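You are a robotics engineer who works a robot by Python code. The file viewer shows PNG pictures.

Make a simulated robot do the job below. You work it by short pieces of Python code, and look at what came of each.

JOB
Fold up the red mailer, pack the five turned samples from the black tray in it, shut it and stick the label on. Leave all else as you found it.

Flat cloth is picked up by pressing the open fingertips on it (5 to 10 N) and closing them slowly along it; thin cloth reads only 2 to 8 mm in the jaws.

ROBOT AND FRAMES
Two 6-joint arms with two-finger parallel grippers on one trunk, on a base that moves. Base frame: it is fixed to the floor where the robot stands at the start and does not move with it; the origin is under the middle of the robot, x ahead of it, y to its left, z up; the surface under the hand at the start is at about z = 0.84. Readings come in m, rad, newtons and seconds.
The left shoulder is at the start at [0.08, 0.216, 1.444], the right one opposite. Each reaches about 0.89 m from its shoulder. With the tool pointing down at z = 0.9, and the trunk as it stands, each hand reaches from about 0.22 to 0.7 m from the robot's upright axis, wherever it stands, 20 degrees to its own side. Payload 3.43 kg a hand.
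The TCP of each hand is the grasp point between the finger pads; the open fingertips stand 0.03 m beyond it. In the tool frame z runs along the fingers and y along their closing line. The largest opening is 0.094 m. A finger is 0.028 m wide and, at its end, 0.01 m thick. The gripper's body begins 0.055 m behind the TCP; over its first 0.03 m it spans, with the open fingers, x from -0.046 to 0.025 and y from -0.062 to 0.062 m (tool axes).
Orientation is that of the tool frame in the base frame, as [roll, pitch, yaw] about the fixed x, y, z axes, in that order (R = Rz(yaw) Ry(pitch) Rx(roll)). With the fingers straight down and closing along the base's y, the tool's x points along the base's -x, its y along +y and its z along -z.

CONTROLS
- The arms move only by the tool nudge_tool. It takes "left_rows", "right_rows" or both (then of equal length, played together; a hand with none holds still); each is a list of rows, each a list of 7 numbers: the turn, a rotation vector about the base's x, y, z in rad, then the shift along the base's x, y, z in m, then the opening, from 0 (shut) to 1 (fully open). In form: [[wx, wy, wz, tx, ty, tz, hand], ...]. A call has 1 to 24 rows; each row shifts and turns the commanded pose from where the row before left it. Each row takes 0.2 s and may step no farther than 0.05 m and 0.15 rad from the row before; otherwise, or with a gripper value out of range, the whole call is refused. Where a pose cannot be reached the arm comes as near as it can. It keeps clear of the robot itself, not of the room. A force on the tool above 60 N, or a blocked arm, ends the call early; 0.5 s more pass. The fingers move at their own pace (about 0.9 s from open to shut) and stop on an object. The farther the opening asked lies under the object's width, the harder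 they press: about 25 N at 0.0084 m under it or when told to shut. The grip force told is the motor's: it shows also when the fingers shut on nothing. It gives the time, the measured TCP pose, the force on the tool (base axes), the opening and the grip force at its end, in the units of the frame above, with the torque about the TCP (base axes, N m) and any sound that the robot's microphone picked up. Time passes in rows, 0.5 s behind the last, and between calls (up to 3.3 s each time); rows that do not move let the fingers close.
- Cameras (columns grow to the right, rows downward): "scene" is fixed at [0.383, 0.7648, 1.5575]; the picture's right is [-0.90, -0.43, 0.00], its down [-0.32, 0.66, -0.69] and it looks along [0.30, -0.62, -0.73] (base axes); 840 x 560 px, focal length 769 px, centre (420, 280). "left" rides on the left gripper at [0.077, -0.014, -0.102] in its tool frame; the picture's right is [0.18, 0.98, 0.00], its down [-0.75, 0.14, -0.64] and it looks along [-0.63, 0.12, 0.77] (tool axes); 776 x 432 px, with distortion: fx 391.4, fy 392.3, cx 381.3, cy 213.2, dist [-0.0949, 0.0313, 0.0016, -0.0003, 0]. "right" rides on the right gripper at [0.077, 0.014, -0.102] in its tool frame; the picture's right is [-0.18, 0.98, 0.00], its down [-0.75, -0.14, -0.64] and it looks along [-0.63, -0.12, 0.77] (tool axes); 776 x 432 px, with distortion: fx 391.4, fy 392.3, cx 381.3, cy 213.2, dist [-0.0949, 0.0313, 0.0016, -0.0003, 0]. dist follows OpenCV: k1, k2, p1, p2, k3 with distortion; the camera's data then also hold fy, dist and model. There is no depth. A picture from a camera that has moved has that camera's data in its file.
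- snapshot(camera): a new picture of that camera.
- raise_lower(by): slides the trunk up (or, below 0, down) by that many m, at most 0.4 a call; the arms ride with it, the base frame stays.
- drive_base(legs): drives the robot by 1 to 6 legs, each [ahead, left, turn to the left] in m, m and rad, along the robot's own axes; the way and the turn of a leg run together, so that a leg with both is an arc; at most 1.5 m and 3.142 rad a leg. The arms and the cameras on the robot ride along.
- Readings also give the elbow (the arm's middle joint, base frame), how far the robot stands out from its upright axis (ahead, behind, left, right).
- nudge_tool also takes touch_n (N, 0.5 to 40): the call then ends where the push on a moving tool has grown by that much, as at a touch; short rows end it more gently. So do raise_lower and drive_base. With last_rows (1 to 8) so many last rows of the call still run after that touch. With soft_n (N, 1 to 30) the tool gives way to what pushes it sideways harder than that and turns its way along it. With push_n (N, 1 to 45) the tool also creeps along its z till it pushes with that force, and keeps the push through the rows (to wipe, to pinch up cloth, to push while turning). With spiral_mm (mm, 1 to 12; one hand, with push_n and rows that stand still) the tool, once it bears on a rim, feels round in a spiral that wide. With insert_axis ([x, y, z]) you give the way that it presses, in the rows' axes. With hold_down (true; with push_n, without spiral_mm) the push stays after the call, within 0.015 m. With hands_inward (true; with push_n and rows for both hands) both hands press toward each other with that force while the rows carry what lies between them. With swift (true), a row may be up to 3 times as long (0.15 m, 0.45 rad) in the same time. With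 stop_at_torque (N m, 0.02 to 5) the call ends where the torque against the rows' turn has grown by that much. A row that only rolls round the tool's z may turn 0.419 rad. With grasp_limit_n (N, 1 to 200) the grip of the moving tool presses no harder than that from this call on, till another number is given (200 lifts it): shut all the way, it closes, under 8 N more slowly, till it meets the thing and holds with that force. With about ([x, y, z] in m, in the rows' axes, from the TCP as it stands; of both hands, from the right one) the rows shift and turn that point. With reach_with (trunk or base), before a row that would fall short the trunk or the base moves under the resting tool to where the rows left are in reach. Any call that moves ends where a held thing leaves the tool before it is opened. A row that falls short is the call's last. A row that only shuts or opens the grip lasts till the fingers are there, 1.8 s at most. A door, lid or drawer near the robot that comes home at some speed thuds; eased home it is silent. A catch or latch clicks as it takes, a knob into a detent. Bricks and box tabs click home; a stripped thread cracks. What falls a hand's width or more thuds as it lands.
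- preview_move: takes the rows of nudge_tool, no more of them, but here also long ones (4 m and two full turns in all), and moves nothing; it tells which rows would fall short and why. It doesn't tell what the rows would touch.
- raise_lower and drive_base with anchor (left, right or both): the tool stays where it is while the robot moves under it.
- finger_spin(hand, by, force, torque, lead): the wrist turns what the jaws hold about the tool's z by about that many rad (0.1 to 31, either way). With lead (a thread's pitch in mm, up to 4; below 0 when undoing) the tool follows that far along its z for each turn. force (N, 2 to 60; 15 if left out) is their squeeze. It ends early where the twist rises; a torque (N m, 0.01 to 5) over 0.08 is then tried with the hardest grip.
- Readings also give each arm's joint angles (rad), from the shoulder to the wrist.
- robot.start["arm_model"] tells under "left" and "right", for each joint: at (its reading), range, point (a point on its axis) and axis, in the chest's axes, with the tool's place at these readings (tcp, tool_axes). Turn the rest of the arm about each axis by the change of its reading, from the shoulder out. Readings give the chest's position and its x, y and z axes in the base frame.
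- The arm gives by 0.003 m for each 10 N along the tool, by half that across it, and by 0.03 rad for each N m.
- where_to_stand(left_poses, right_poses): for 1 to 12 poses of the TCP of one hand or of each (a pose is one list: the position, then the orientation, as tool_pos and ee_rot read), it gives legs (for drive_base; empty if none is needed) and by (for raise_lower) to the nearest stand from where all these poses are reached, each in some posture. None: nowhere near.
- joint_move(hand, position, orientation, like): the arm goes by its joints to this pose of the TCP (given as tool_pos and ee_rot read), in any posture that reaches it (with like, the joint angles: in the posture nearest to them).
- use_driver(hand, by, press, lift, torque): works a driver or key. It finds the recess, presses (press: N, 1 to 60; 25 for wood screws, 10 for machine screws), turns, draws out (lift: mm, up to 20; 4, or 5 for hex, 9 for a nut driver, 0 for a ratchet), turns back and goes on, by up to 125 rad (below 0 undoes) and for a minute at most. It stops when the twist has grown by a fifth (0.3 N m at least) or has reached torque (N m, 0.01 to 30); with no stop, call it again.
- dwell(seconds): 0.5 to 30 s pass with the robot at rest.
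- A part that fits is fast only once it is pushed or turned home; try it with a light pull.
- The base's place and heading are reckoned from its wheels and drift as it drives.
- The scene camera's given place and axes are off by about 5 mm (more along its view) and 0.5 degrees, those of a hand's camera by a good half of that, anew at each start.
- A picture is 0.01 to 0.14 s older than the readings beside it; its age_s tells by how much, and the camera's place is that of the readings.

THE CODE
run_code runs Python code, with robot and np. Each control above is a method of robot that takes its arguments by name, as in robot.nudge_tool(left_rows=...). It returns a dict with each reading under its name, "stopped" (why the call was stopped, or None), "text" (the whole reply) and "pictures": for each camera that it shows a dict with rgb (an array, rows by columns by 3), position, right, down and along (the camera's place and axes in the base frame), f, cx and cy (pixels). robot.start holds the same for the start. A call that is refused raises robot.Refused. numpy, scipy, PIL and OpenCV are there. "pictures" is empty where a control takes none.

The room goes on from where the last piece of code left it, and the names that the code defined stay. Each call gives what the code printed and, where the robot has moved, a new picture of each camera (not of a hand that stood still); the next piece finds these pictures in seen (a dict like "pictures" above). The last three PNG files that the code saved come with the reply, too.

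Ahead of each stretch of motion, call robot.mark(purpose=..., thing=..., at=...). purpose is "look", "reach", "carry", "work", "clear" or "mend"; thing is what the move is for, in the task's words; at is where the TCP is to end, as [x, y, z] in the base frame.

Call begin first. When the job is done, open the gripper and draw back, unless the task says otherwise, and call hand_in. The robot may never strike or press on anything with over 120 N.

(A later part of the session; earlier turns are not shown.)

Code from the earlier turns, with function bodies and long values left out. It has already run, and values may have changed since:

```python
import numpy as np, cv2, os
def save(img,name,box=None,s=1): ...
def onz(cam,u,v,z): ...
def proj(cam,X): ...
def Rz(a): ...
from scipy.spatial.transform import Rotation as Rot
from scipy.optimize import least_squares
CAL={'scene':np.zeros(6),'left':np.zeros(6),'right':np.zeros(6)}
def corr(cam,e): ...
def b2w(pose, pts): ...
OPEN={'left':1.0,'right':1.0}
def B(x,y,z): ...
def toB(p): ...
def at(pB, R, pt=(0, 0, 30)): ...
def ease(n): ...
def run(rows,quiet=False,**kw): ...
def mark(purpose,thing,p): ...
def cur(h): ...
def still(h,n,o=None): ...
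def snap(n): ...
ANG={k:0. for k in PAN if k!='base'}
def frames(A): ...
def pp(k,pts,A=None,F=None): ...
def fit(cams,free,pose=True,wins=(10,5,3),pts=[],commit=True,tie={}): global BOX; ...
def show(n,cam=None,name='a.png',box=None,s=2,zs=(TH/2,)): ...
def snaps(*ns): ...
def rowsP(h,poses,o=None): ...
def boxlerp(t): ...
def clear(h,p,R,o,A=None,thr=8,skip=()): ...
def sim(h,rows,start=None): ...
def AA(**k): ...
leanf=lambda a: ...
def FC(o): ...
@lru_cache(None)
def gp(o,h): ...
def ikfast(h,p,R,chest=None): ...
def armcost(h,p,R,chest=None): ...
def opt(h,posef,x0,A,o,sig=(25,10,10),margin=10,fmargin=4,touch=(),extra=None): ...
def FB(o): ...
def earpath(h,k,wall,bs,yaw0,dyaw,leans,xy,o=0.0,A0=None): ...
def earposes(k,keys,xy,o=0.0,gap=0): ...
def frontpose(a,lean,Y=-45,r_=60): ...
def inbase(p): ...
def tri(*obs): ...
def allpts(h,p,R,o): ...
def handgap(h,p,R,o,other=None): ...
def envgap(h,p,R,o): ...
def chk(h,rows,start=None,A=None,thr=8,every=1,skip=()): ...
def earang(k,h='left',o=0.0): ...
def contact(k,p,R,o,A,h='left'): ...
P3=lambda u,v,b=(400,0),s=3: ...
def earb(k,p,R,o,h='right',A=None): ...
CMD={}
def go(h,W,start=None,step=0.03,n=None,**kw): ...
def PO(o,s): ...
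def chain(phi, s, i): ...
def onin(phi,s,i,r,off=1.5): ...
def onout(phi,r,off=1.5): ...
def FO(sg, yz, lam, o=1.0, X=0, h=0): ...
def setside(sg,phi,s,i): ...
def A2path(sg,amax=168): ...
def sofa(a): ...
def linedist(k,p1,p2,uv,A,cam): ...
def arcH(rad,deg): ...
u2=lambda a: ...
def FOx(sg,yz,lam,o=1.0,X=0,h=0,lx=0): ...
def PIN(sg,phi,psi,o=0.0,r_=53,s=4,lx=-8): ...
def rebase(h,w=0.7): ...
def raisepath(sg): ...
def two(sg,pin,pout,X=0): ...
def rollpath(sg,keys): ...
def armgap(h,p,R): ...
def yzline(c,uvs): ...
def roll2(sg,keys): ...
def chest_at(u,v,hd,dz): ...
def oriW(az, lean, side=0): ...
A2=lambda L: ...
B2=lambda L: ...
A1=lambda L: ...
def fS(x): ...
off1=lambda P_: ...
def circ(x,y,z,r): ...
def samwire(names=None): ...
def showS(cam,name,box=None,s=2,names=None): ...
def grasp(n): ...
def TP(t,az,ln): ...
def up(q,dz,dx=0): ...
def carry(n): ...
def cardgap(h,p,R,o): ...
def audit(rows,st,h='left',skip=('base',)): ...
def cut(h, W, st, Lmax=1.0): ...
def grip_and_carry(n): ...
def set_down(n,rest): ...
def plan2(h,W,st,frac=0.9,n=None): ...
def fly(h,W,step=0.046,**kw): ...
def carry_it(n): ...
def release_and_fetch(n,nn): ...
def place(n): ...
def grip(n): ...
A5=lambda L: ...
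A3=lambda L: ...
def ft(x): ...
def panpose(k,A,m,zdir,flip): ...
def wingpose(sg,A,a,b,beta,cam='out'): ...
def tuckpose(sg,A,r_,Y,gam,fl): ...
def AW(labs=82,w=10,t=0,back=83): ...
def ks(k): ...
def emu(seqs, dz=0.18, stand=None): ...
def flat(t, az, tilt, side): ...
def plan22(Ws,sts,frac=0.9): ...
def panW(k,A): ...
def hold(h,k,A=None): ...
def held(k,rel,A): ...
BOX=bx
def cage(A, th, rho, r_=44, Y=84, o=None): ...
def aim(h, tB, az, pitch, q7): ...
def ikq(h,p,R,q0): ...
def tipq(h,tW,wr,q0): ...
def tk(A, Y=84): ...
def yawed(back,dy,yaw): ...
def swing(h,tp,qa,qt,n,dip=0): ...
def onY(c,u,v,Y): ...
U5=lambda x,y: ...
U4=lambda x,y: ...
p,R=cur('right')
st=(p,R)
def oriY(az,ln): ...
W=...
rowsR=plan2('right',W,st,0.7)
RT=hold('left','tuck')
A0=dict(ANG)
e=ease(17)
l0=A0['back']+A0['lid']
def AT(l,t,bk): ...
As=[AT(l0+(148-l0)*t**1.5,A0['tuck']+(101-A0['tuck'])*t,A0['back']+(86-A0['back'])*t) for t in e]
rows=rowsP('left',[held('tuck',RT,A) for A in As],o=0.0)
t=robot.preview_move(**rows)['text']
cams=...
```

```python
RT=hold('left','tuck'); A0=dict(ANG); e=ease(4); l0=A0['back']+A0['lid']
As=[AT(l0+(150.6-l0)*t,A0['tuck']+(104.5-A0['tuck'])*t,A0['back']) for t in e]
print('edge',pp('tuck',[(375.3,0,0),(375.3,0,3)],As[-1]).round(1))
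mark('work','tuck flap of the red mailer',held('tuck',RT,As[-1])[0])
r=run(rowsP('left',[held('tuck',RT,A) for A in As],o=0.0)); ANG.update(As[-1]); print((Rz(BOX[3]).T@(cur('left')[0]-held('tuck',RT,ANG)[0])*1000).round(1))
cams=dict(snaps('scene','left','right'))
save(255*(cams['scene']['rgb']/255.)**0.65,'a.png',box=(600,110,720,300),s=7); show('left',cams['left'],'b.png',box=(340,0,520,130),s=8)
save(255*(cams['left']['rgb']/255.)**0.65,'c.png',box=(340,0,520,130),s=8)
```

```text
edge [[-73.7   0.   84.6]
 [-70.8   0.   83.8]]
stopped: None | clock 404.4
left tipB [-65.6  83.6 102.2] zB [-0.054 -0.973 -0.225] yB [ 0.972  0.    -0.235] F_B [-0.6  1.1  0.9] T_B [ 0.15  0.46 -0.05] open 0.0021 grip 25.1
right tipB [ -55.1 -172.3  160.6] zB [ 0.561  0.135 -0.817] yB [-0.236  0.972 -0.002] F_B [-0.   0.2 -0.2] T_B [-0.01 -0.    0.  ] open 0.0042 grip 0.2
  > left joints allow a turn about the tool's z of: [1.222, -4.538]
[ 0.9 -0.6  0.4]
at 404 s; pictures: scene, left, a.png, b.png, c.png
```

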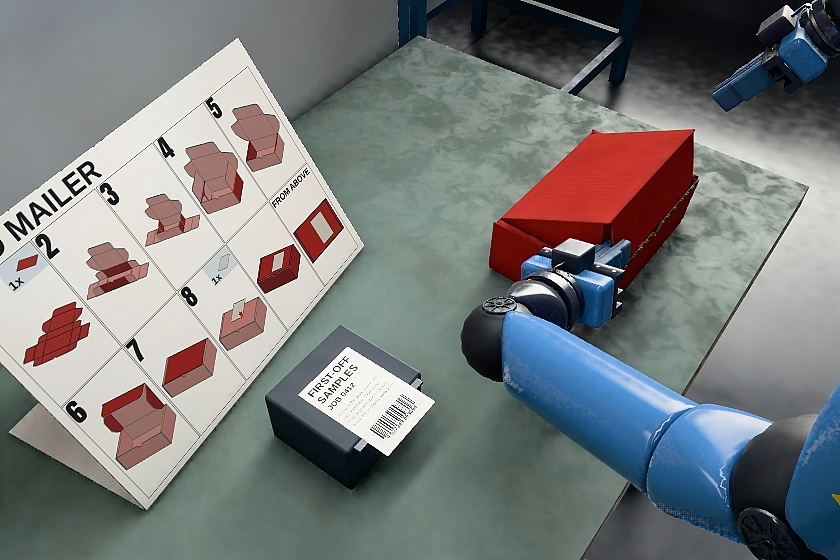

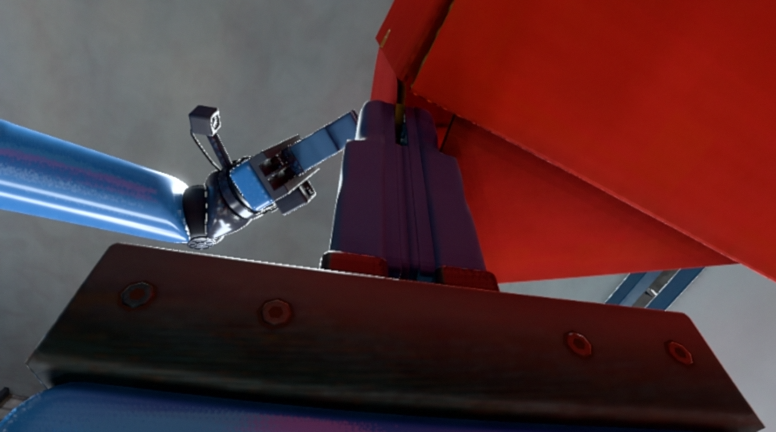

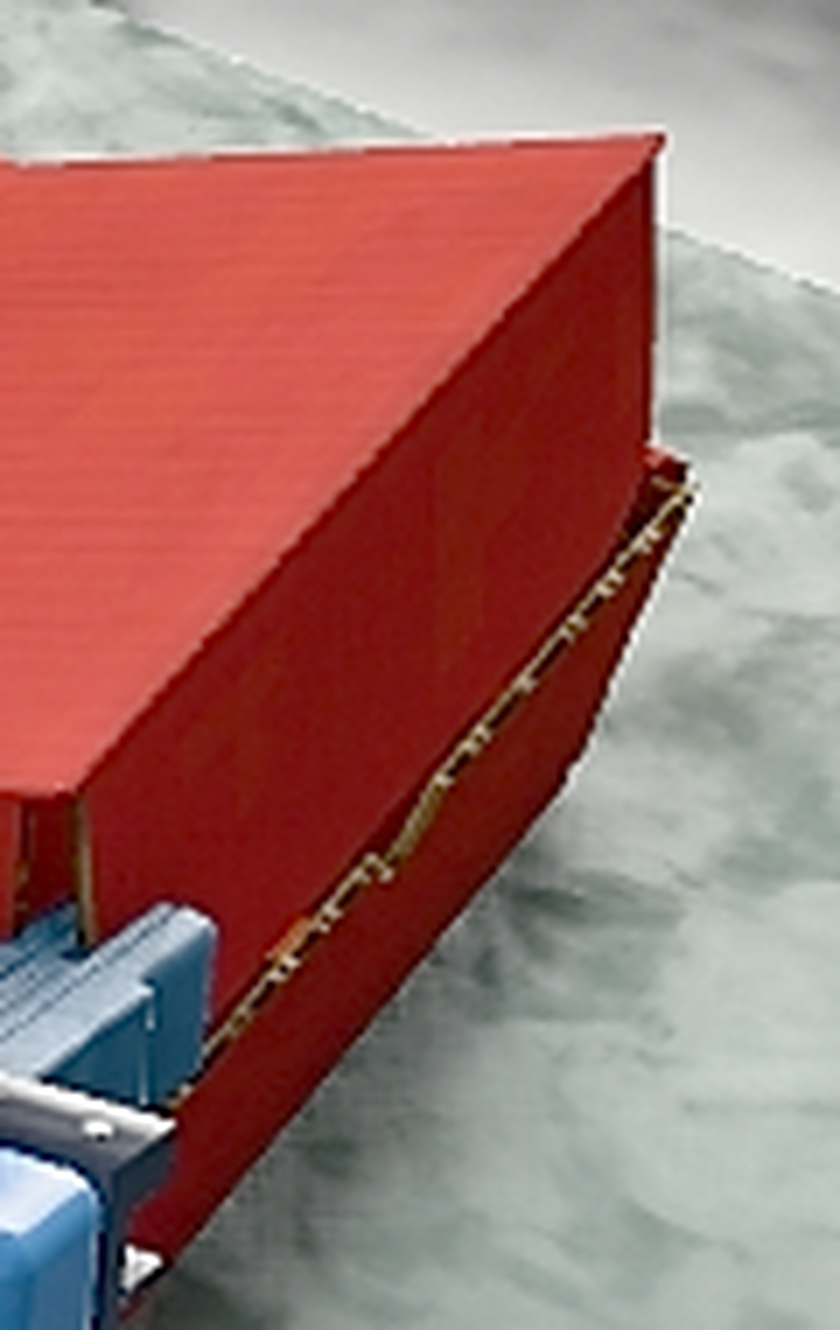

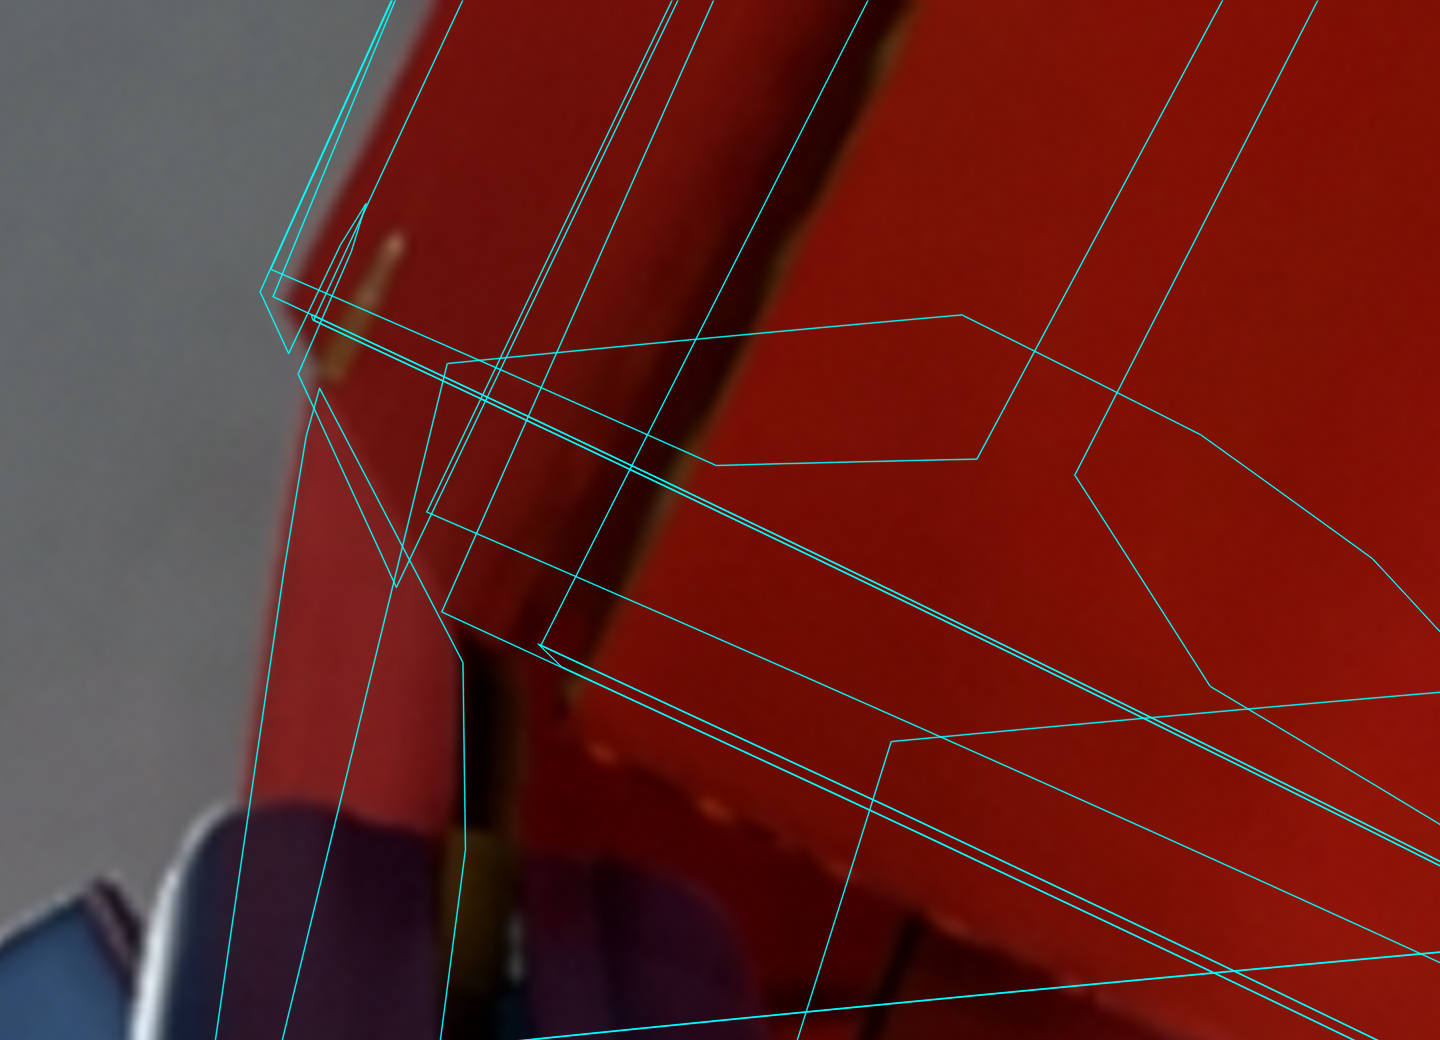

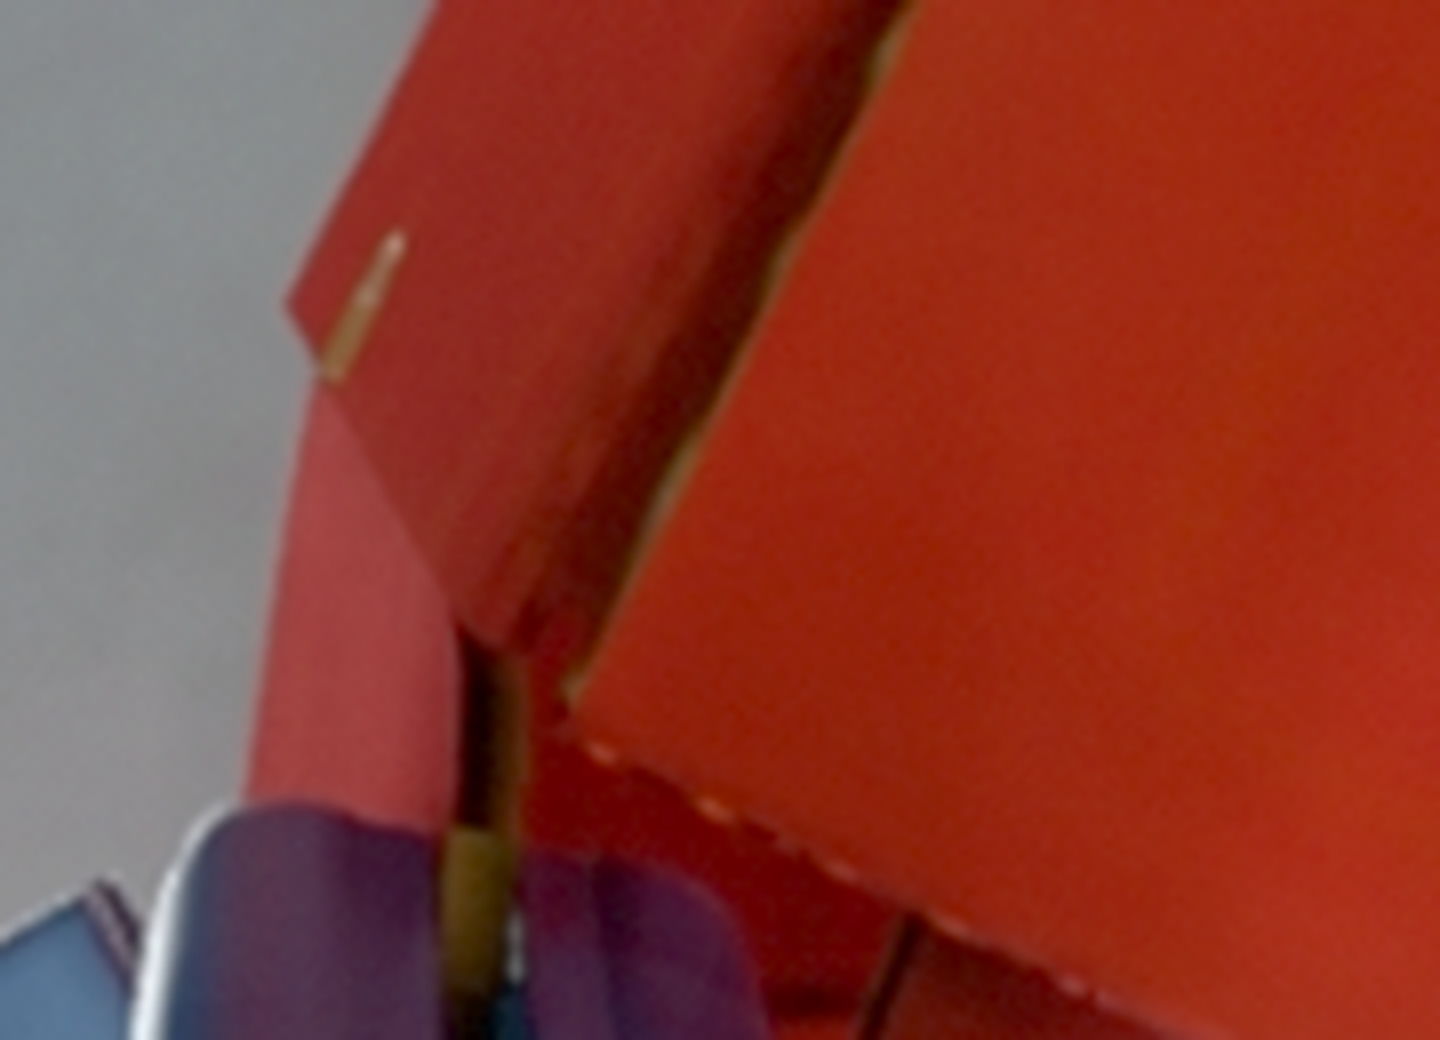

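```python
cs=corr(cams['scene'],CAL['scene']); cl=corr(cams['left'],CAL['left'])
imgs=[snap('scene')['rgb'].astype(np.float32) for i in range(4)]; im=np.mean(imgs,0)
BOX[:3]=B(3,0,0)
A,bx=fit([('scene',cams['scene']),('left',cams['left']),('right',cams['right'])],['back','lid','tuck'],wins=(3,2,1.5),commit=True)
print('edge',pp('tuck',[(375.3,0,0),(375.3,0,3)]).round(1),'wall',pp('front',[(-154.9,50,3),(-154.9,50,0)]).round(1),(hold('left','tuck')[0]*1000).round(1),(RT[0]*1000).round(1))
Xs=np.arange(-86,-66,0.5)
for Ya,Yb in[(-80,-50),(-50,-20),(20,60)]:
    prof=[]
    for X in Xs:
        uv=proj(cs,b2w(BOX,[(X,Y,79.7) for Y in np.linspace(Ya,Yb,40)])).astype(np.float32)
        prof.append(cv2.remap(im,uv[None,:,0],uv[None,:,1],cv2.INTER_CUBIC)[0].mean(0))
    prof=np.array(prof); print(Ya,Yb); print(' '.join('%.1f:%d/%d'%(X,p_[0],p_[1]) for X,p_ in zip(Xs,prof)))
show('scene',cams['scene'],'a.png',box=(470,110,720,330),s=5); show('right',cams['right'],'b.png',box=(380,0,776,200),s=4)
```

```text
obs [{'base': 40, 'front': 44, 'back': 60, 'lid': 68, 'tuck': 9, 'beL': 21, 'oL': 23, 'feR': 10, 'wR': 23, 'oR': 13, 'sR': 1}, {'front': 23, 'lid': 1, 'tuck': 9, 'wL': 10, 'feR': 4}, {'base': 8, 'lid': 28, 'tuck': 24, 'wR': 13, 'oR': 22}] rms 1.51
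box moved [ 1.8 -0.9  0. ] -0.63 {'back': 90.3, 'lid': 60.5, 'tuck': 99.2}
edge [[-79.9   0.   86.3]
 [-77.1   0.   85.2]] wall [[-77.9  50.   79.7]
 [-80.9  50.   79.6]] [350.6 113.    1.5] [349.9 113.4   2.3]
-80 -50
-86.0:63/5 -85.5:62/5 -85.0:58/4 -84.5:56/6 -84.0:56/12 -83.5:55/18 -83.0:49/20 -82.5:46/22 -82.0:60/39 -81.5:91/69 -81.0:111/84 -80.5:94/64 -80.0:58/24 -79.5:38/-1 -79.0:45/-3 -78.5:63/4 -78.0:77/10 -77.5:83/11 -77.0:84/9 -76.5:85/7 -76.0:85/6 -75.5:86/6 -75.0:86/6 -74.5:86/5 -74.0:86/5 -73.5:86/5 -73.0:86/5 -72.5:86/5 -72.0:86/5 -71.5:86/5 -71.0:86/5 -70.5:85/5 -70.0:86/5 -69.5:86/5 -69.0:86/5 -68.5:86/6 -68.0:85/6 -67.5:85/6 -67.0:85/6 -66.5:85/6
-50 -20
-86.0:62/4 -85.5:60/4 -85.0:56/4 -84.5:53/7 -84.0:54/14 -83.5:54/23 -83.0:50/26 -82.5:52/32 -82.0:76/54 -81.5:105/80 -81.0:109/79 -80.5:83/46 -80.0:54/11 -79.5:47/-2 -79.0:59/0 -78.5:73/6 -78.0:81/9 -77.5:83/8 -77.0:84/6 -76.5:84/5 -76.0:84/5 -75.5:84/5 -75.0:85/5 -74.5:85/4 -74.0:85/5 -73.5:85/5 -73.0:85/4 -72.5:85/4 -72.0:85/4 -71.5:85/4 -71.0:85/5 -70.5:85/5 -70.0:85/5 -69.5:85/5 -69.0:85/6 -68.5:84/6 -68.0:84/5 -67.5:84/5 -67.0:83/5 -66.5:83/5
20 60
-86.0:58/2 -85.5:54/2 -85.0:52/5 -84.5:56/16 -84.0:58/27 -83.5:54/31 -83.0:57/37 -82.5:79/55 -82.0:104/75 -81.5:102/67 -81.0:77/38 -80.5:60/16 -80.0:63/11 -79.5:72/12 -79.0:75/9 -78.5:76/6 -78.0:78/5 -77.5:79/5 -77.0:79/6 -76.5:78/6 -76.0:77/7 -75.5:76/8 -75.0:74/10 -74.5:73/11 -74.0:70/11 -73.5:68/12 -73.0:66/13 -72.5:64/14 -72.0:62/15 -71.5:59/16 -71.0:57/17 -70.5:57/19 -70.0:58/23 -69.5:59/26 -69.0:59/28 -68.5:61/30 -68.0:68/37 -67.5:78/48 -67.0:88/58 -66.5:95/64
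at 404 s; pictures: a.png, b.png
```

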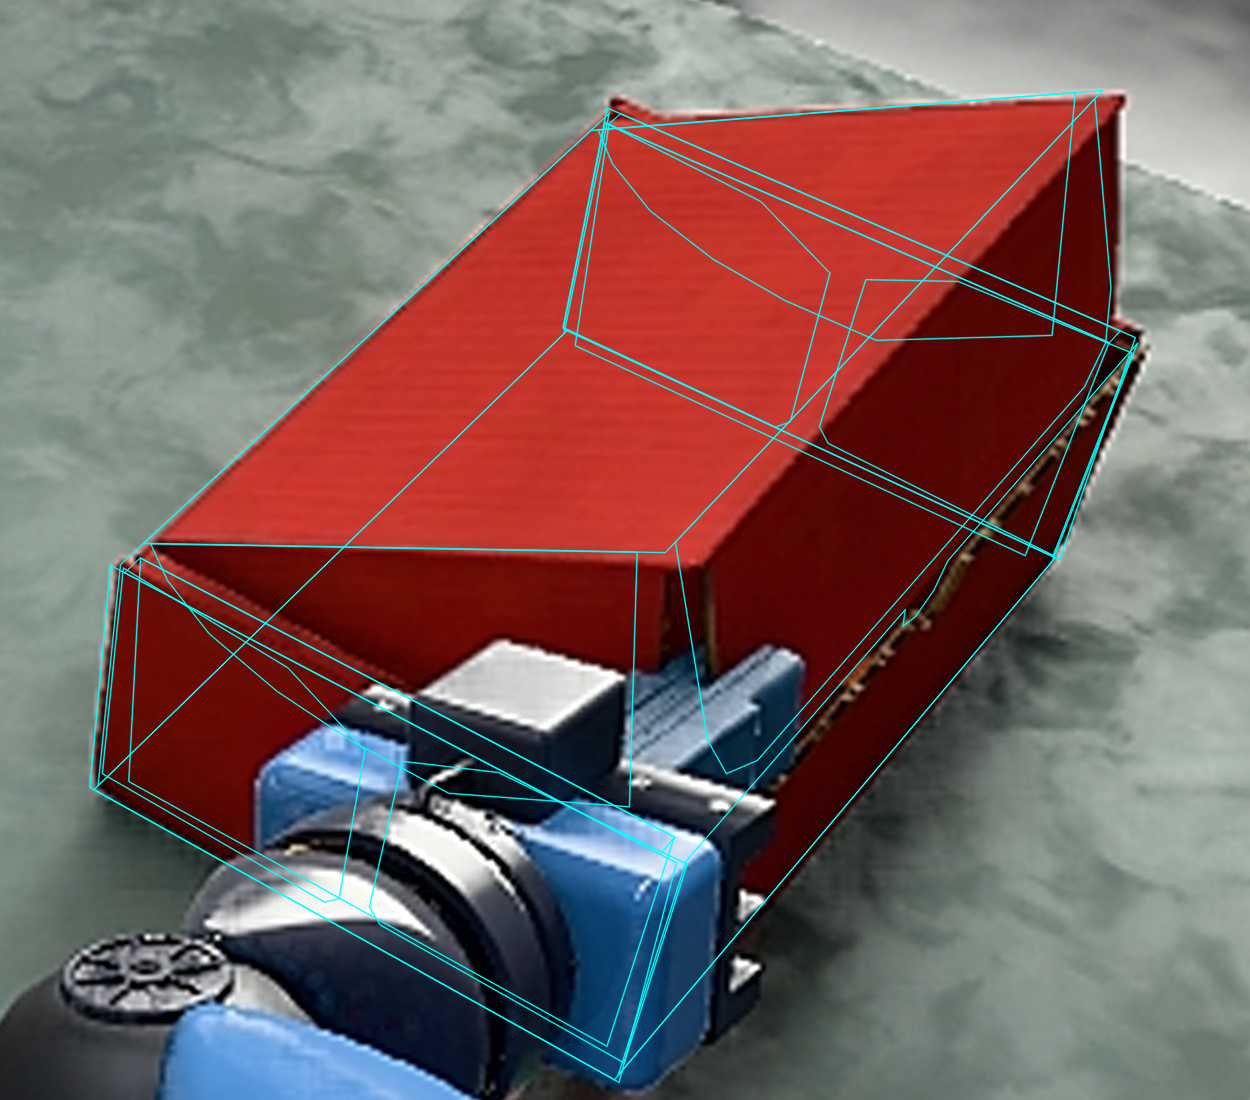

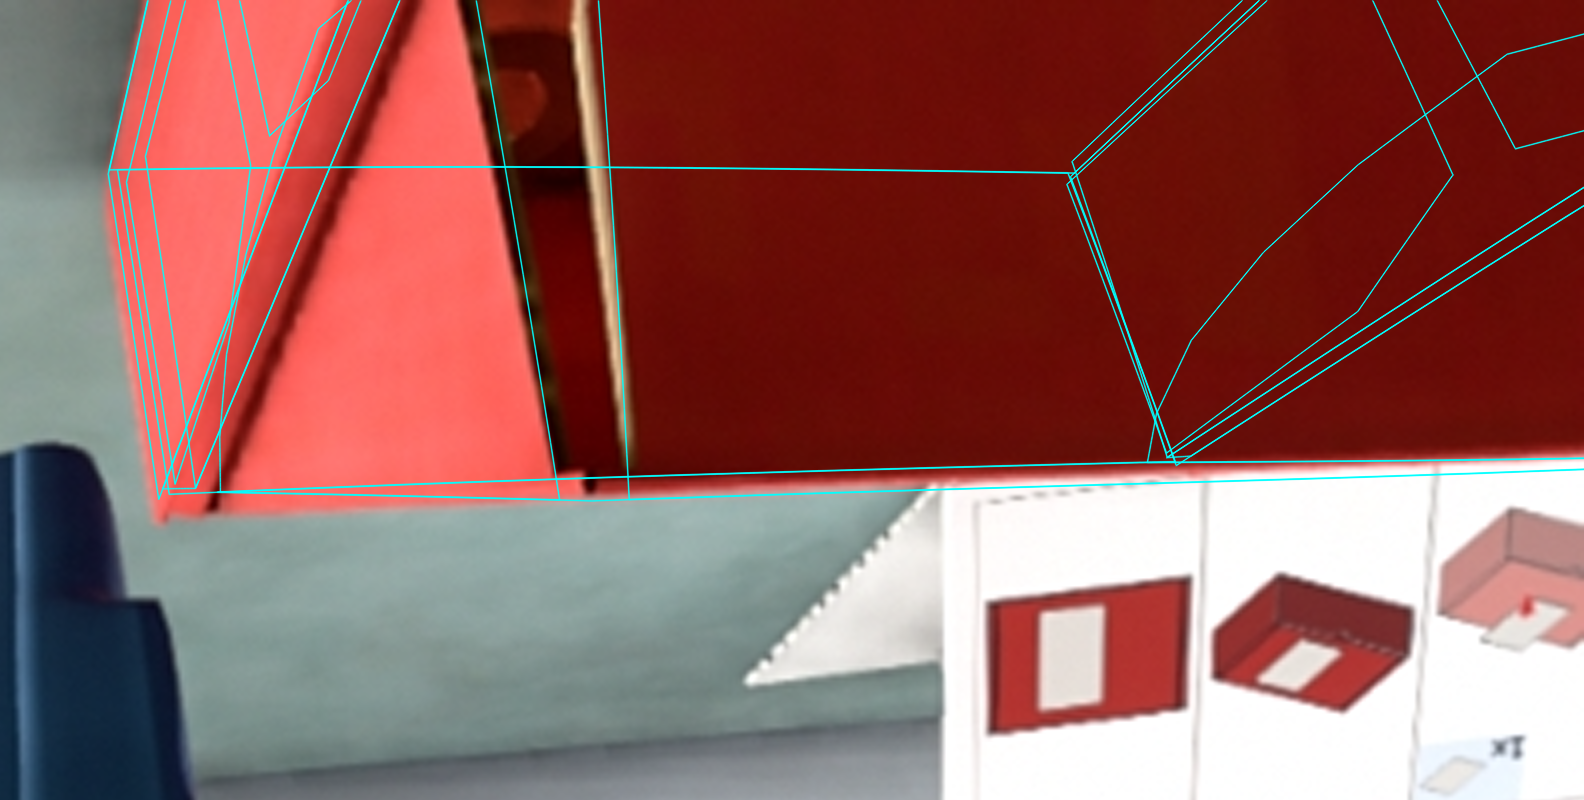

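```python
cr=corr(cams['right'],CAL['right']); U4=lambda x,y:(380+x/4-.5,y/4-.5)
for nm,t_,b_ in[('before fold',(180,486),(126,156)),('folded',(170,500),(115,180)),('now',(162,522),(105,215))]:
    print(nm,'top',onY(cr,*U4(*t_),-119.5).round(1),'bottom',onY(cr,*U4(*b_),-119.5).round(1))
# left camera: the left outer wall's top edge and front edge
for q in[(412,89),(500,132),(620,190),(740,250),(452,3),(432,44)]: print(q,onY(cl,*q,119).round(1))
save(255*(cams['left']['rgb']/255.)**0.65,'c.png',box=(376,0,776,300),s=3)
```

```text
before fold top [  56.1 -119.5   88.8] bottom [  56.7 -119.5   14.7]
folded top [  64.4 -119.5   87.1] bottom [  67.8 -119.5   11.4]
now top [  72.5 -119.5   87.4] bottom [  80.2 -119.5   10.3]
(412, 89) [-78.8 119.   80.7]
(500, 132) [-52.  119.   81.1]
(620, 190) [ -8.2 119.   81.1]
(740, 250) [ 49.2 119.   81.2]
(452, 3) [-78.8 119.   58.8]
(432, 44) [-79.  119.   68.9]
at 404 s; pictures: c.png
```

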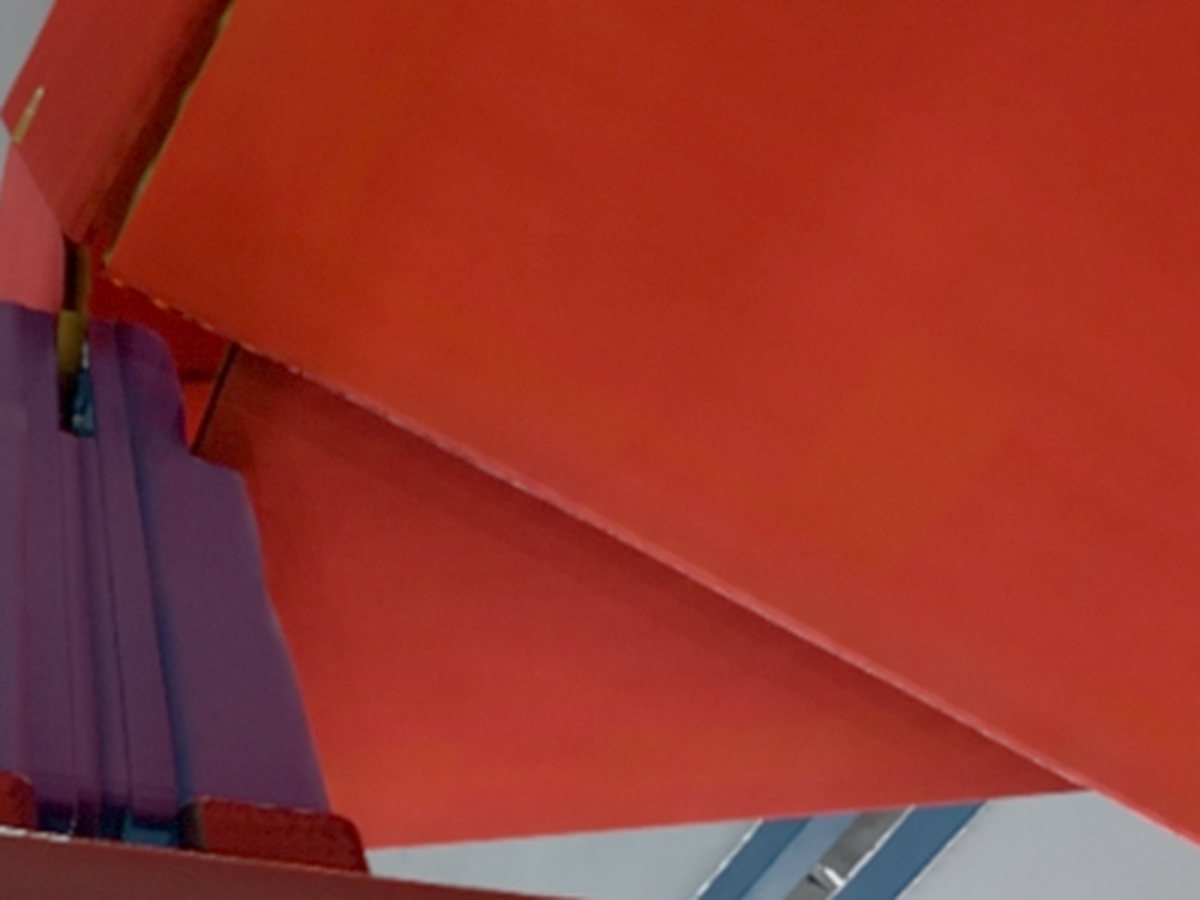

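```python
for nm,L,z in[('spine/wing',[(418,5),(345,180),(280,345),(218,505)],81),('outer/spine',[(352,5),(290,170),(225,350)],80),('foot',[(147,5),(125,110),(108,195)],0)]:
    print(nm,[toB(onz(cr,*U4(*q),0.84+z/1000)).round(1) for q in L])
print('cam',toB(cr['position']).round())
save(255*(im/255.)**0.7,'a.png',box=(480,200,640,300),s=9); save(255*(im/255.)**0.7,'b.png',box=(580,115,720,235),s=9)
```

```text
spine/wing [array([ -48.8, -109.5,   81. ]), array([ -16.6, -109.1,   81. ]), array([  24. , -107.9,   81. ]), array([  78.8, -106. ,   81. ])]
outer/spine [array([ -47.7, -117.5,   80. ]), array([ -17.6, -117.3,   80. ]), array([  26.5, -116.6,   80. ])]
foot [array([  32.8, -117.5,    0. ]), array([  60.5, -117.1,    0. ]), array([  86.6, -116.5,    0. ])]
cam [-193. -190.  225.]
at 404 s; pictures: a.png, b.png
```

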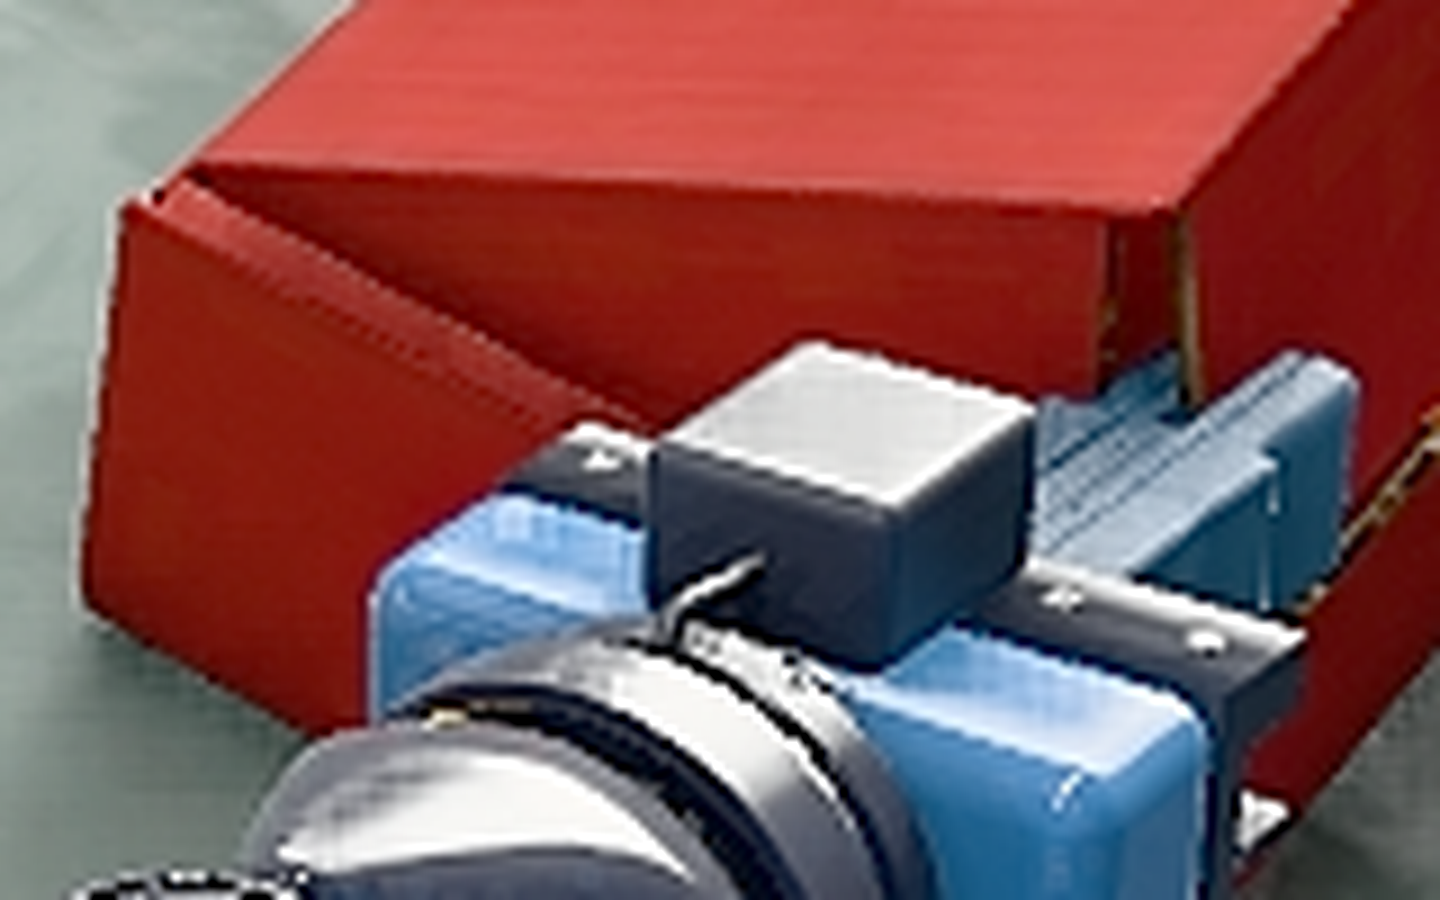

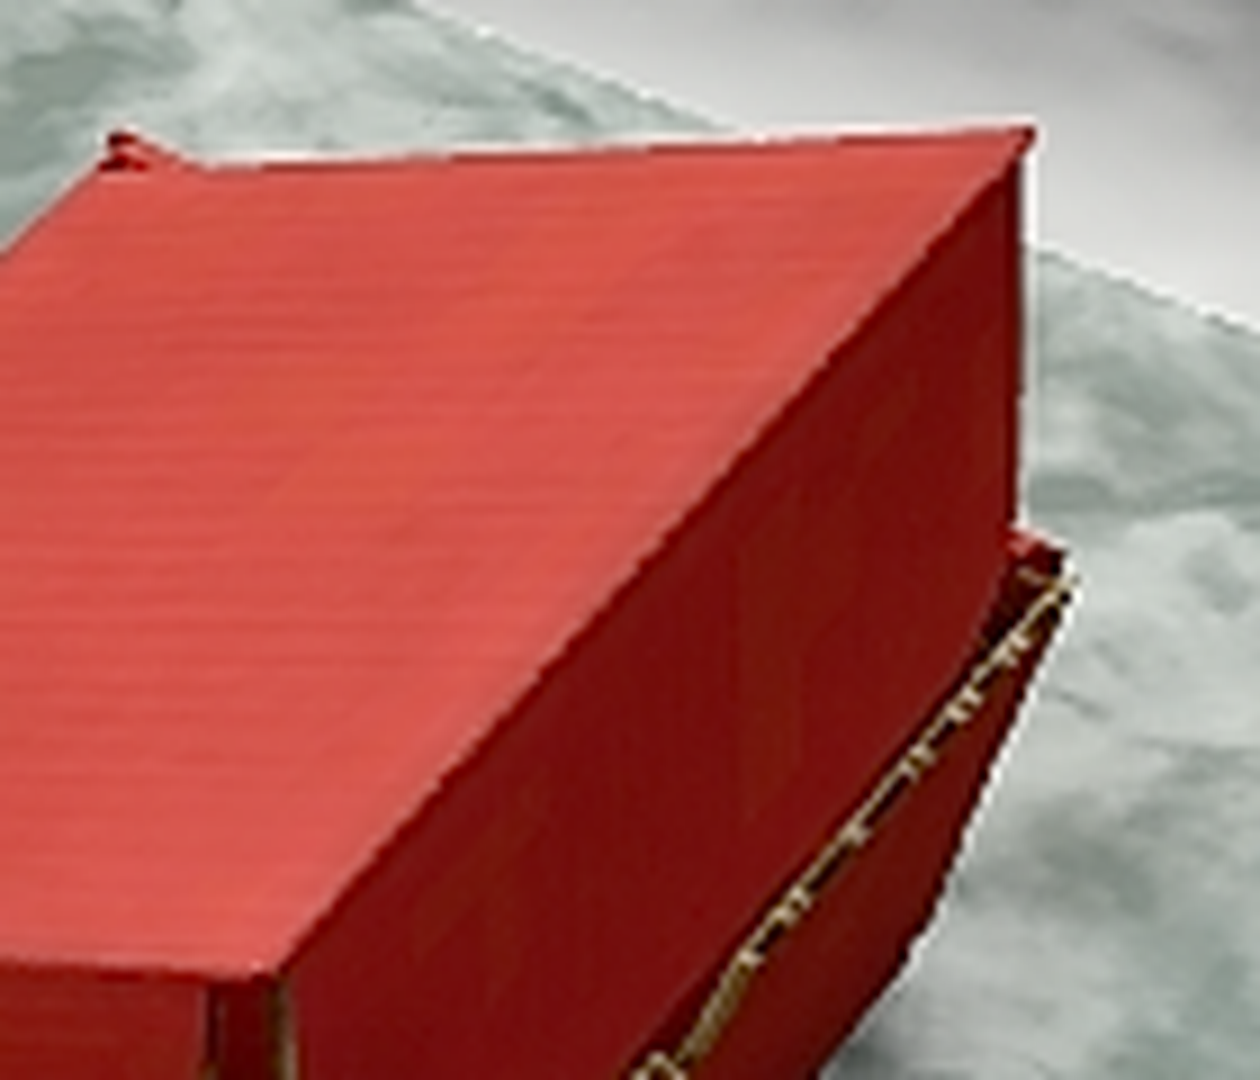

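```python
a9=lambda x,y:np.array([480+x/9-.5,200+y/9-.5]); b9=lambda x,y:np.array([580+x/9-.5,115+y/9-.5])
PTS=[(cs,'base',(76.7,119.3,80),a9(122,205)),(cs,'base',(76.7,119.5,1),a9(82,603)),(cs,'lid',(304.5,107,0),a9(1172,212)),(cs,'lid',(156,107,0),a9(195,165)),(cs,'lid',(304.5,-107,0),b9(1035,130)),(cs,'base',(76.7,-118.5,80.5),b9(112,133)),(cs,'front',(-154.9,-116.2,0),b9(1082,588)),
 (cl,'base',(-76.7,119.3,80),np.array([376+105/3-.5,265/3-.5])),(cr,'base',(76.7,-119,80),np.array(U4(162,520))),(cr,'lid',(304.5,-107,0),np.array(U4(585,492)))]
LNS=[(cr,'base',((-70,-110,81),(70,-110,81)),[U4(418,5),U4(345,180),U4(280,345),U4(218,505)]),(cr,'base',((-70,-119.5,0.5),(70,-119.5,0.5)),[U4(147,5),U4(125,110),U4(108,195)]),
 (cl,'base',((-70,119,80.6),(70,119,80.6)),[(500,132),(620,190),(740,250)]),(cl,'lid',((160,107,0),(300,107,0)),[(376+380/3,845/3),(376+700/3,824/3),(376+1060/3,793/3)]),
 (cs,'tuck',((310,102.2,1.5),(350,102.2,1.5)),[a9(1182,230),a9(1190,390)]),(cs,'tuck',((375.3,-80,0),(375.3,0,0)),[b9(940,677),b9(800,835),b9(680,975)]),(cs,'front',((-154.9,-110,1.5),(-154.9,-15,1.5)),[b9(1020,645),b9(860,825),b9(750,955)])]
def ffit(x,PTS,LNS,free):
    bx=BOX+np.array([x[0]/1000,x[1]/1000,0,x[2]/200]); A=dict(ANG); A.update(zip(free,x[3:])); F=frames(A); r=[]
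    for c,k,m,uv in PTS: r+=list((proj(c,b2w(bx,pp(k,m,F=F)))[0]-uv)/(0.5 if 'dist' not in c else 2))
    for c,k,ms,uvs in LNS:
        L=proj(c,b2w(bx,pp(k,np.linspace(*np.array(ms,float),60),F=F)))
        for uv in uvs:
            i=min(58,int(np.argmin(np.linalg.norm(L-uv,axis=1)))); d=L[i+1]-L[i]; d/=np.linalg.norm(d); r.append((d[0]*(uv[1]-L[i][1])-d[1]*(uv[0]-L[i][0]))/(0.5 if 'dist' not in c else 1.5))
    return np.array(r),bx,A
free=['back','lid','tuck','front']
s=least_squares(lambda x:ffit(x,PTS,LNS,free)[0],np.r_[0,0,0,[ANG[k] for k in free]],loss='soft_l1'); res,bx,A=ffit(s.x,PTS,LNS,free)
print(toB(bx[:3]).round(1),np.degrees(bx[3]-BOX[3]).round(2),{k:round(A[k],1) for k in free}); print(res.round(1))
BOX=bx; ANG.update(A)
print('edge',pp('tuck',[(375.3,0,0),(375.3,0,3)]).round(1),'wall',pp('front',[(-154.9,50,3),(-154.9,50,0)]).round(1),(hold('left','tuck')[0]*1000).round(1),np.degrees(Rot.from_matrix(hold('left','tuck')[1]@RT[1].T).as_rotvec()).round(1))
show('scene',cams['scene'],'a.png',box=(470,110,720,330),s=5,zs=(0,))
```

```text
[-1.4  0.9  0. ] 0.52 {'back': np.float64(93.6), 'lid': np.float64(57.4), 'tuck': np.float64(105.9), 'front': np.float64(86.7)}
[-0.4  5.4 -0.2  6.9 -3.6 -0.6  2.3  5.6 -1.1 -0.6 -0.5  4.2 -0.3 -0.8  0.7 -0.8  0.2 -2.9  3.5 -1.1  0.  -0.1 -0.8 -1.7 -0.5 -0.6 -0.8  1.2  0.9
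  0.9 -1.5 -4.7 -6.9 -1.  -1.7 -0.5  0.4  0.5 -0.7  0.6  0.6]
edge [[-76.5   0.   82.8]
 [-73.6   0.   82.1]] wall [[-79.7  50.   79.7]
 [-82.7  50.   79.5]] [347.8 112.7   2.9] [-0.2  2.4  0.1]
at 404 s; pictures: a.png
```

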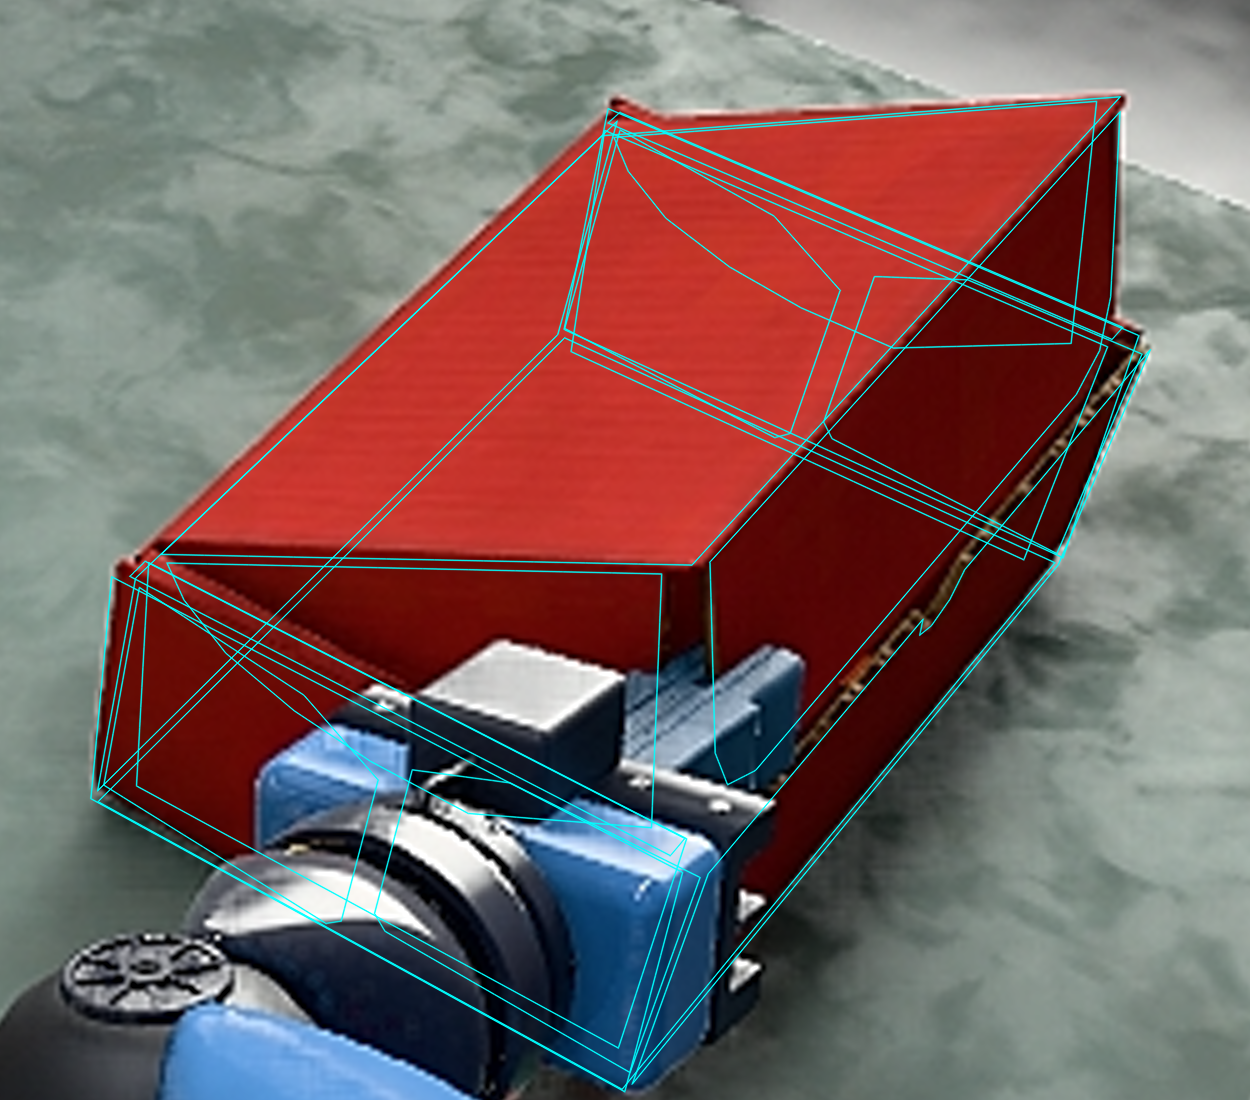

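```python
def ffit2(x,PTS,LNS,free):
    bx=BOX+np.array([x[0]/1000,x[1]/1000,0,x[2]/200]); A=dict(ANG); A.update(zip(free,x[4:])); F=frames(A); r=[]
    Rp=Rot.from_euler('y',-x[3],degrees=True).as_matrix(); c0=np.array([-78,0,0.])
    W_=lambda P_: b2w(bx,(P_-c0)@Rp.T+c0)
    for c,k,m,uv in PTS: r+=list((proj(c,W_(pp(k,m,F=F)))[0]-uv)/(0.5 if 'dist' not in c else 2))
    for c,k,ms,uvs in LNS:
        L=proj(c,W_(pp(k,np.linspace(*np.array(ms,float),60),F=F)))
        for uv in uvs:
            i=min(58,int(np.argmin(np.linalg.norm(L-uv,axis=1)))); d=L[i+1]-L[i]; d/=np.linalg.norm(d); r.append((d[0]*(uv[1]-L[i][1])-d[1]*(uv[0]-L[i][0]))/(0.5 if 'dist' not in c else 1.5))
    return np.array(r),bx,A
s=least_squares(lambda x:ffit2(x,PTS,LNS,free)[0],np.r_[0,0,0,1,[ANG[k] for k in free]],loss='soft_l1'); res,bx,A=ffit2(s.x,PTS,LNS,free)
print(toB(bx[:3]).round(1),np.degrees(bx[3]-BOX[3]).round(2),'pitch',s.x[3].round(2),{k:round(A[k],1) for k in free}); print(res.round(1))
print('edge',pp('tuck',[(375.3,0,0),(375.3,0,3)],A).round(1),'wall',pp('front',[(-154.9,50,3),(-154.9,50,0)],A).round(1))
```

```text
[ 2.2 -0.4  0. ] 0.11 pitch 1.45 {'back': np.float64(92.4), 'lid': np.float64(59.0), 'tuck': np.float64(104.5), 'front': np.float64(86.5)}
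[ 0.4  0.6 -2.1  1.2 -2.3 -0.4  0.9 -0.4 -0.5 -0.6  0.1 -0.8 -0.3 -1.1  0.5 -1.   0.4 -0.5  3.1 -1.4 -0.1  0.3  0.1 -0.3 -0.1  0.  -0.1 -0.4 -3.1
 -5.5 -0.3 -1.6 -1.8  0.2 -0.8 -0.7  0.3  0.5 -0.8  0.7  0.8]
edge [[-76.6   0.   82.5]
 [-73.7   0.   81.8]] wall [[-80.   50.   79.6]
 [-83.   50.   79.5]]
at 404 s; pictures: none, as the robot has not moved
```

```python
BOX=bx; ANG.update(A); PITCH=float(s.x[3])
Rp=Rot.from_euler('y',-PITCH,degrees=True).as_matrix(); c0=np.array([-78,0,0.])
hinge=(pp('lid',(154.7,0,1.5))[0]-c0)@Rp.T+c0; print('hinge',hinge.round(1))
def abouth(q,deg,hB,d=(0,0,0)):
    Rr=Rot.from_rotvec(Rz(BOX[3])@np.array([0,-np.radians(deg),0])).as_matrix(); c=B(*hB); return c+Rr@(q[0]-c)+Rz(BOX[3])@np.array(d,float)/1000,Rr@q[1]
q0=cur('left'); P_=[abouth(q0,t,hinge) for t in(0,1.1,2.3,3.4)]; print(toB(P_[-1][0]+P_[-1][1][:,2]*.03).round(1))
mark('work','tuck flap of the red mailer',P_[-1][0])
r=run(rowsP('left',P_,o=0.0),touch_n=4)
cams=dict(snaps('scene','left','right'))
save(255*(cams['scene']['rgb']/255.)**0.7,'a.png',box=(580,115,720,300),s=7); save(255*(cams['left']['rgb']/255.)**0.65,'c.png',box=(340,0,520,180),s=6)
```

```text
hinge [71.4  0.  83.2]
[-72.   84.   93.7]
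stopped: None | clock 405.5
left tipB [-71.1  84.4  94.3] zB [-0.04  -0.973 -0.228] yB [ 0.984  0.001 -0.175] F_B [-0.5  0.9 -0.3] T_B [ 0.12  0.44 -0.07] open 0.0021 grip 25.0
right tipB [ -60.4 -171.9  160.5] zB [ 0.56   0.135 -0.817] yB [-0.237  0.972 -0.001] F_B [ 0.2  0.6 -0.4] T_B [-0.04  0.02  0.01] open 0.0042 grip 0.0
  > left joints allow a turn about the tool's z of: [1.222, -4.712]
at 405 s; pictures: scene, left, a.png, c.png
```

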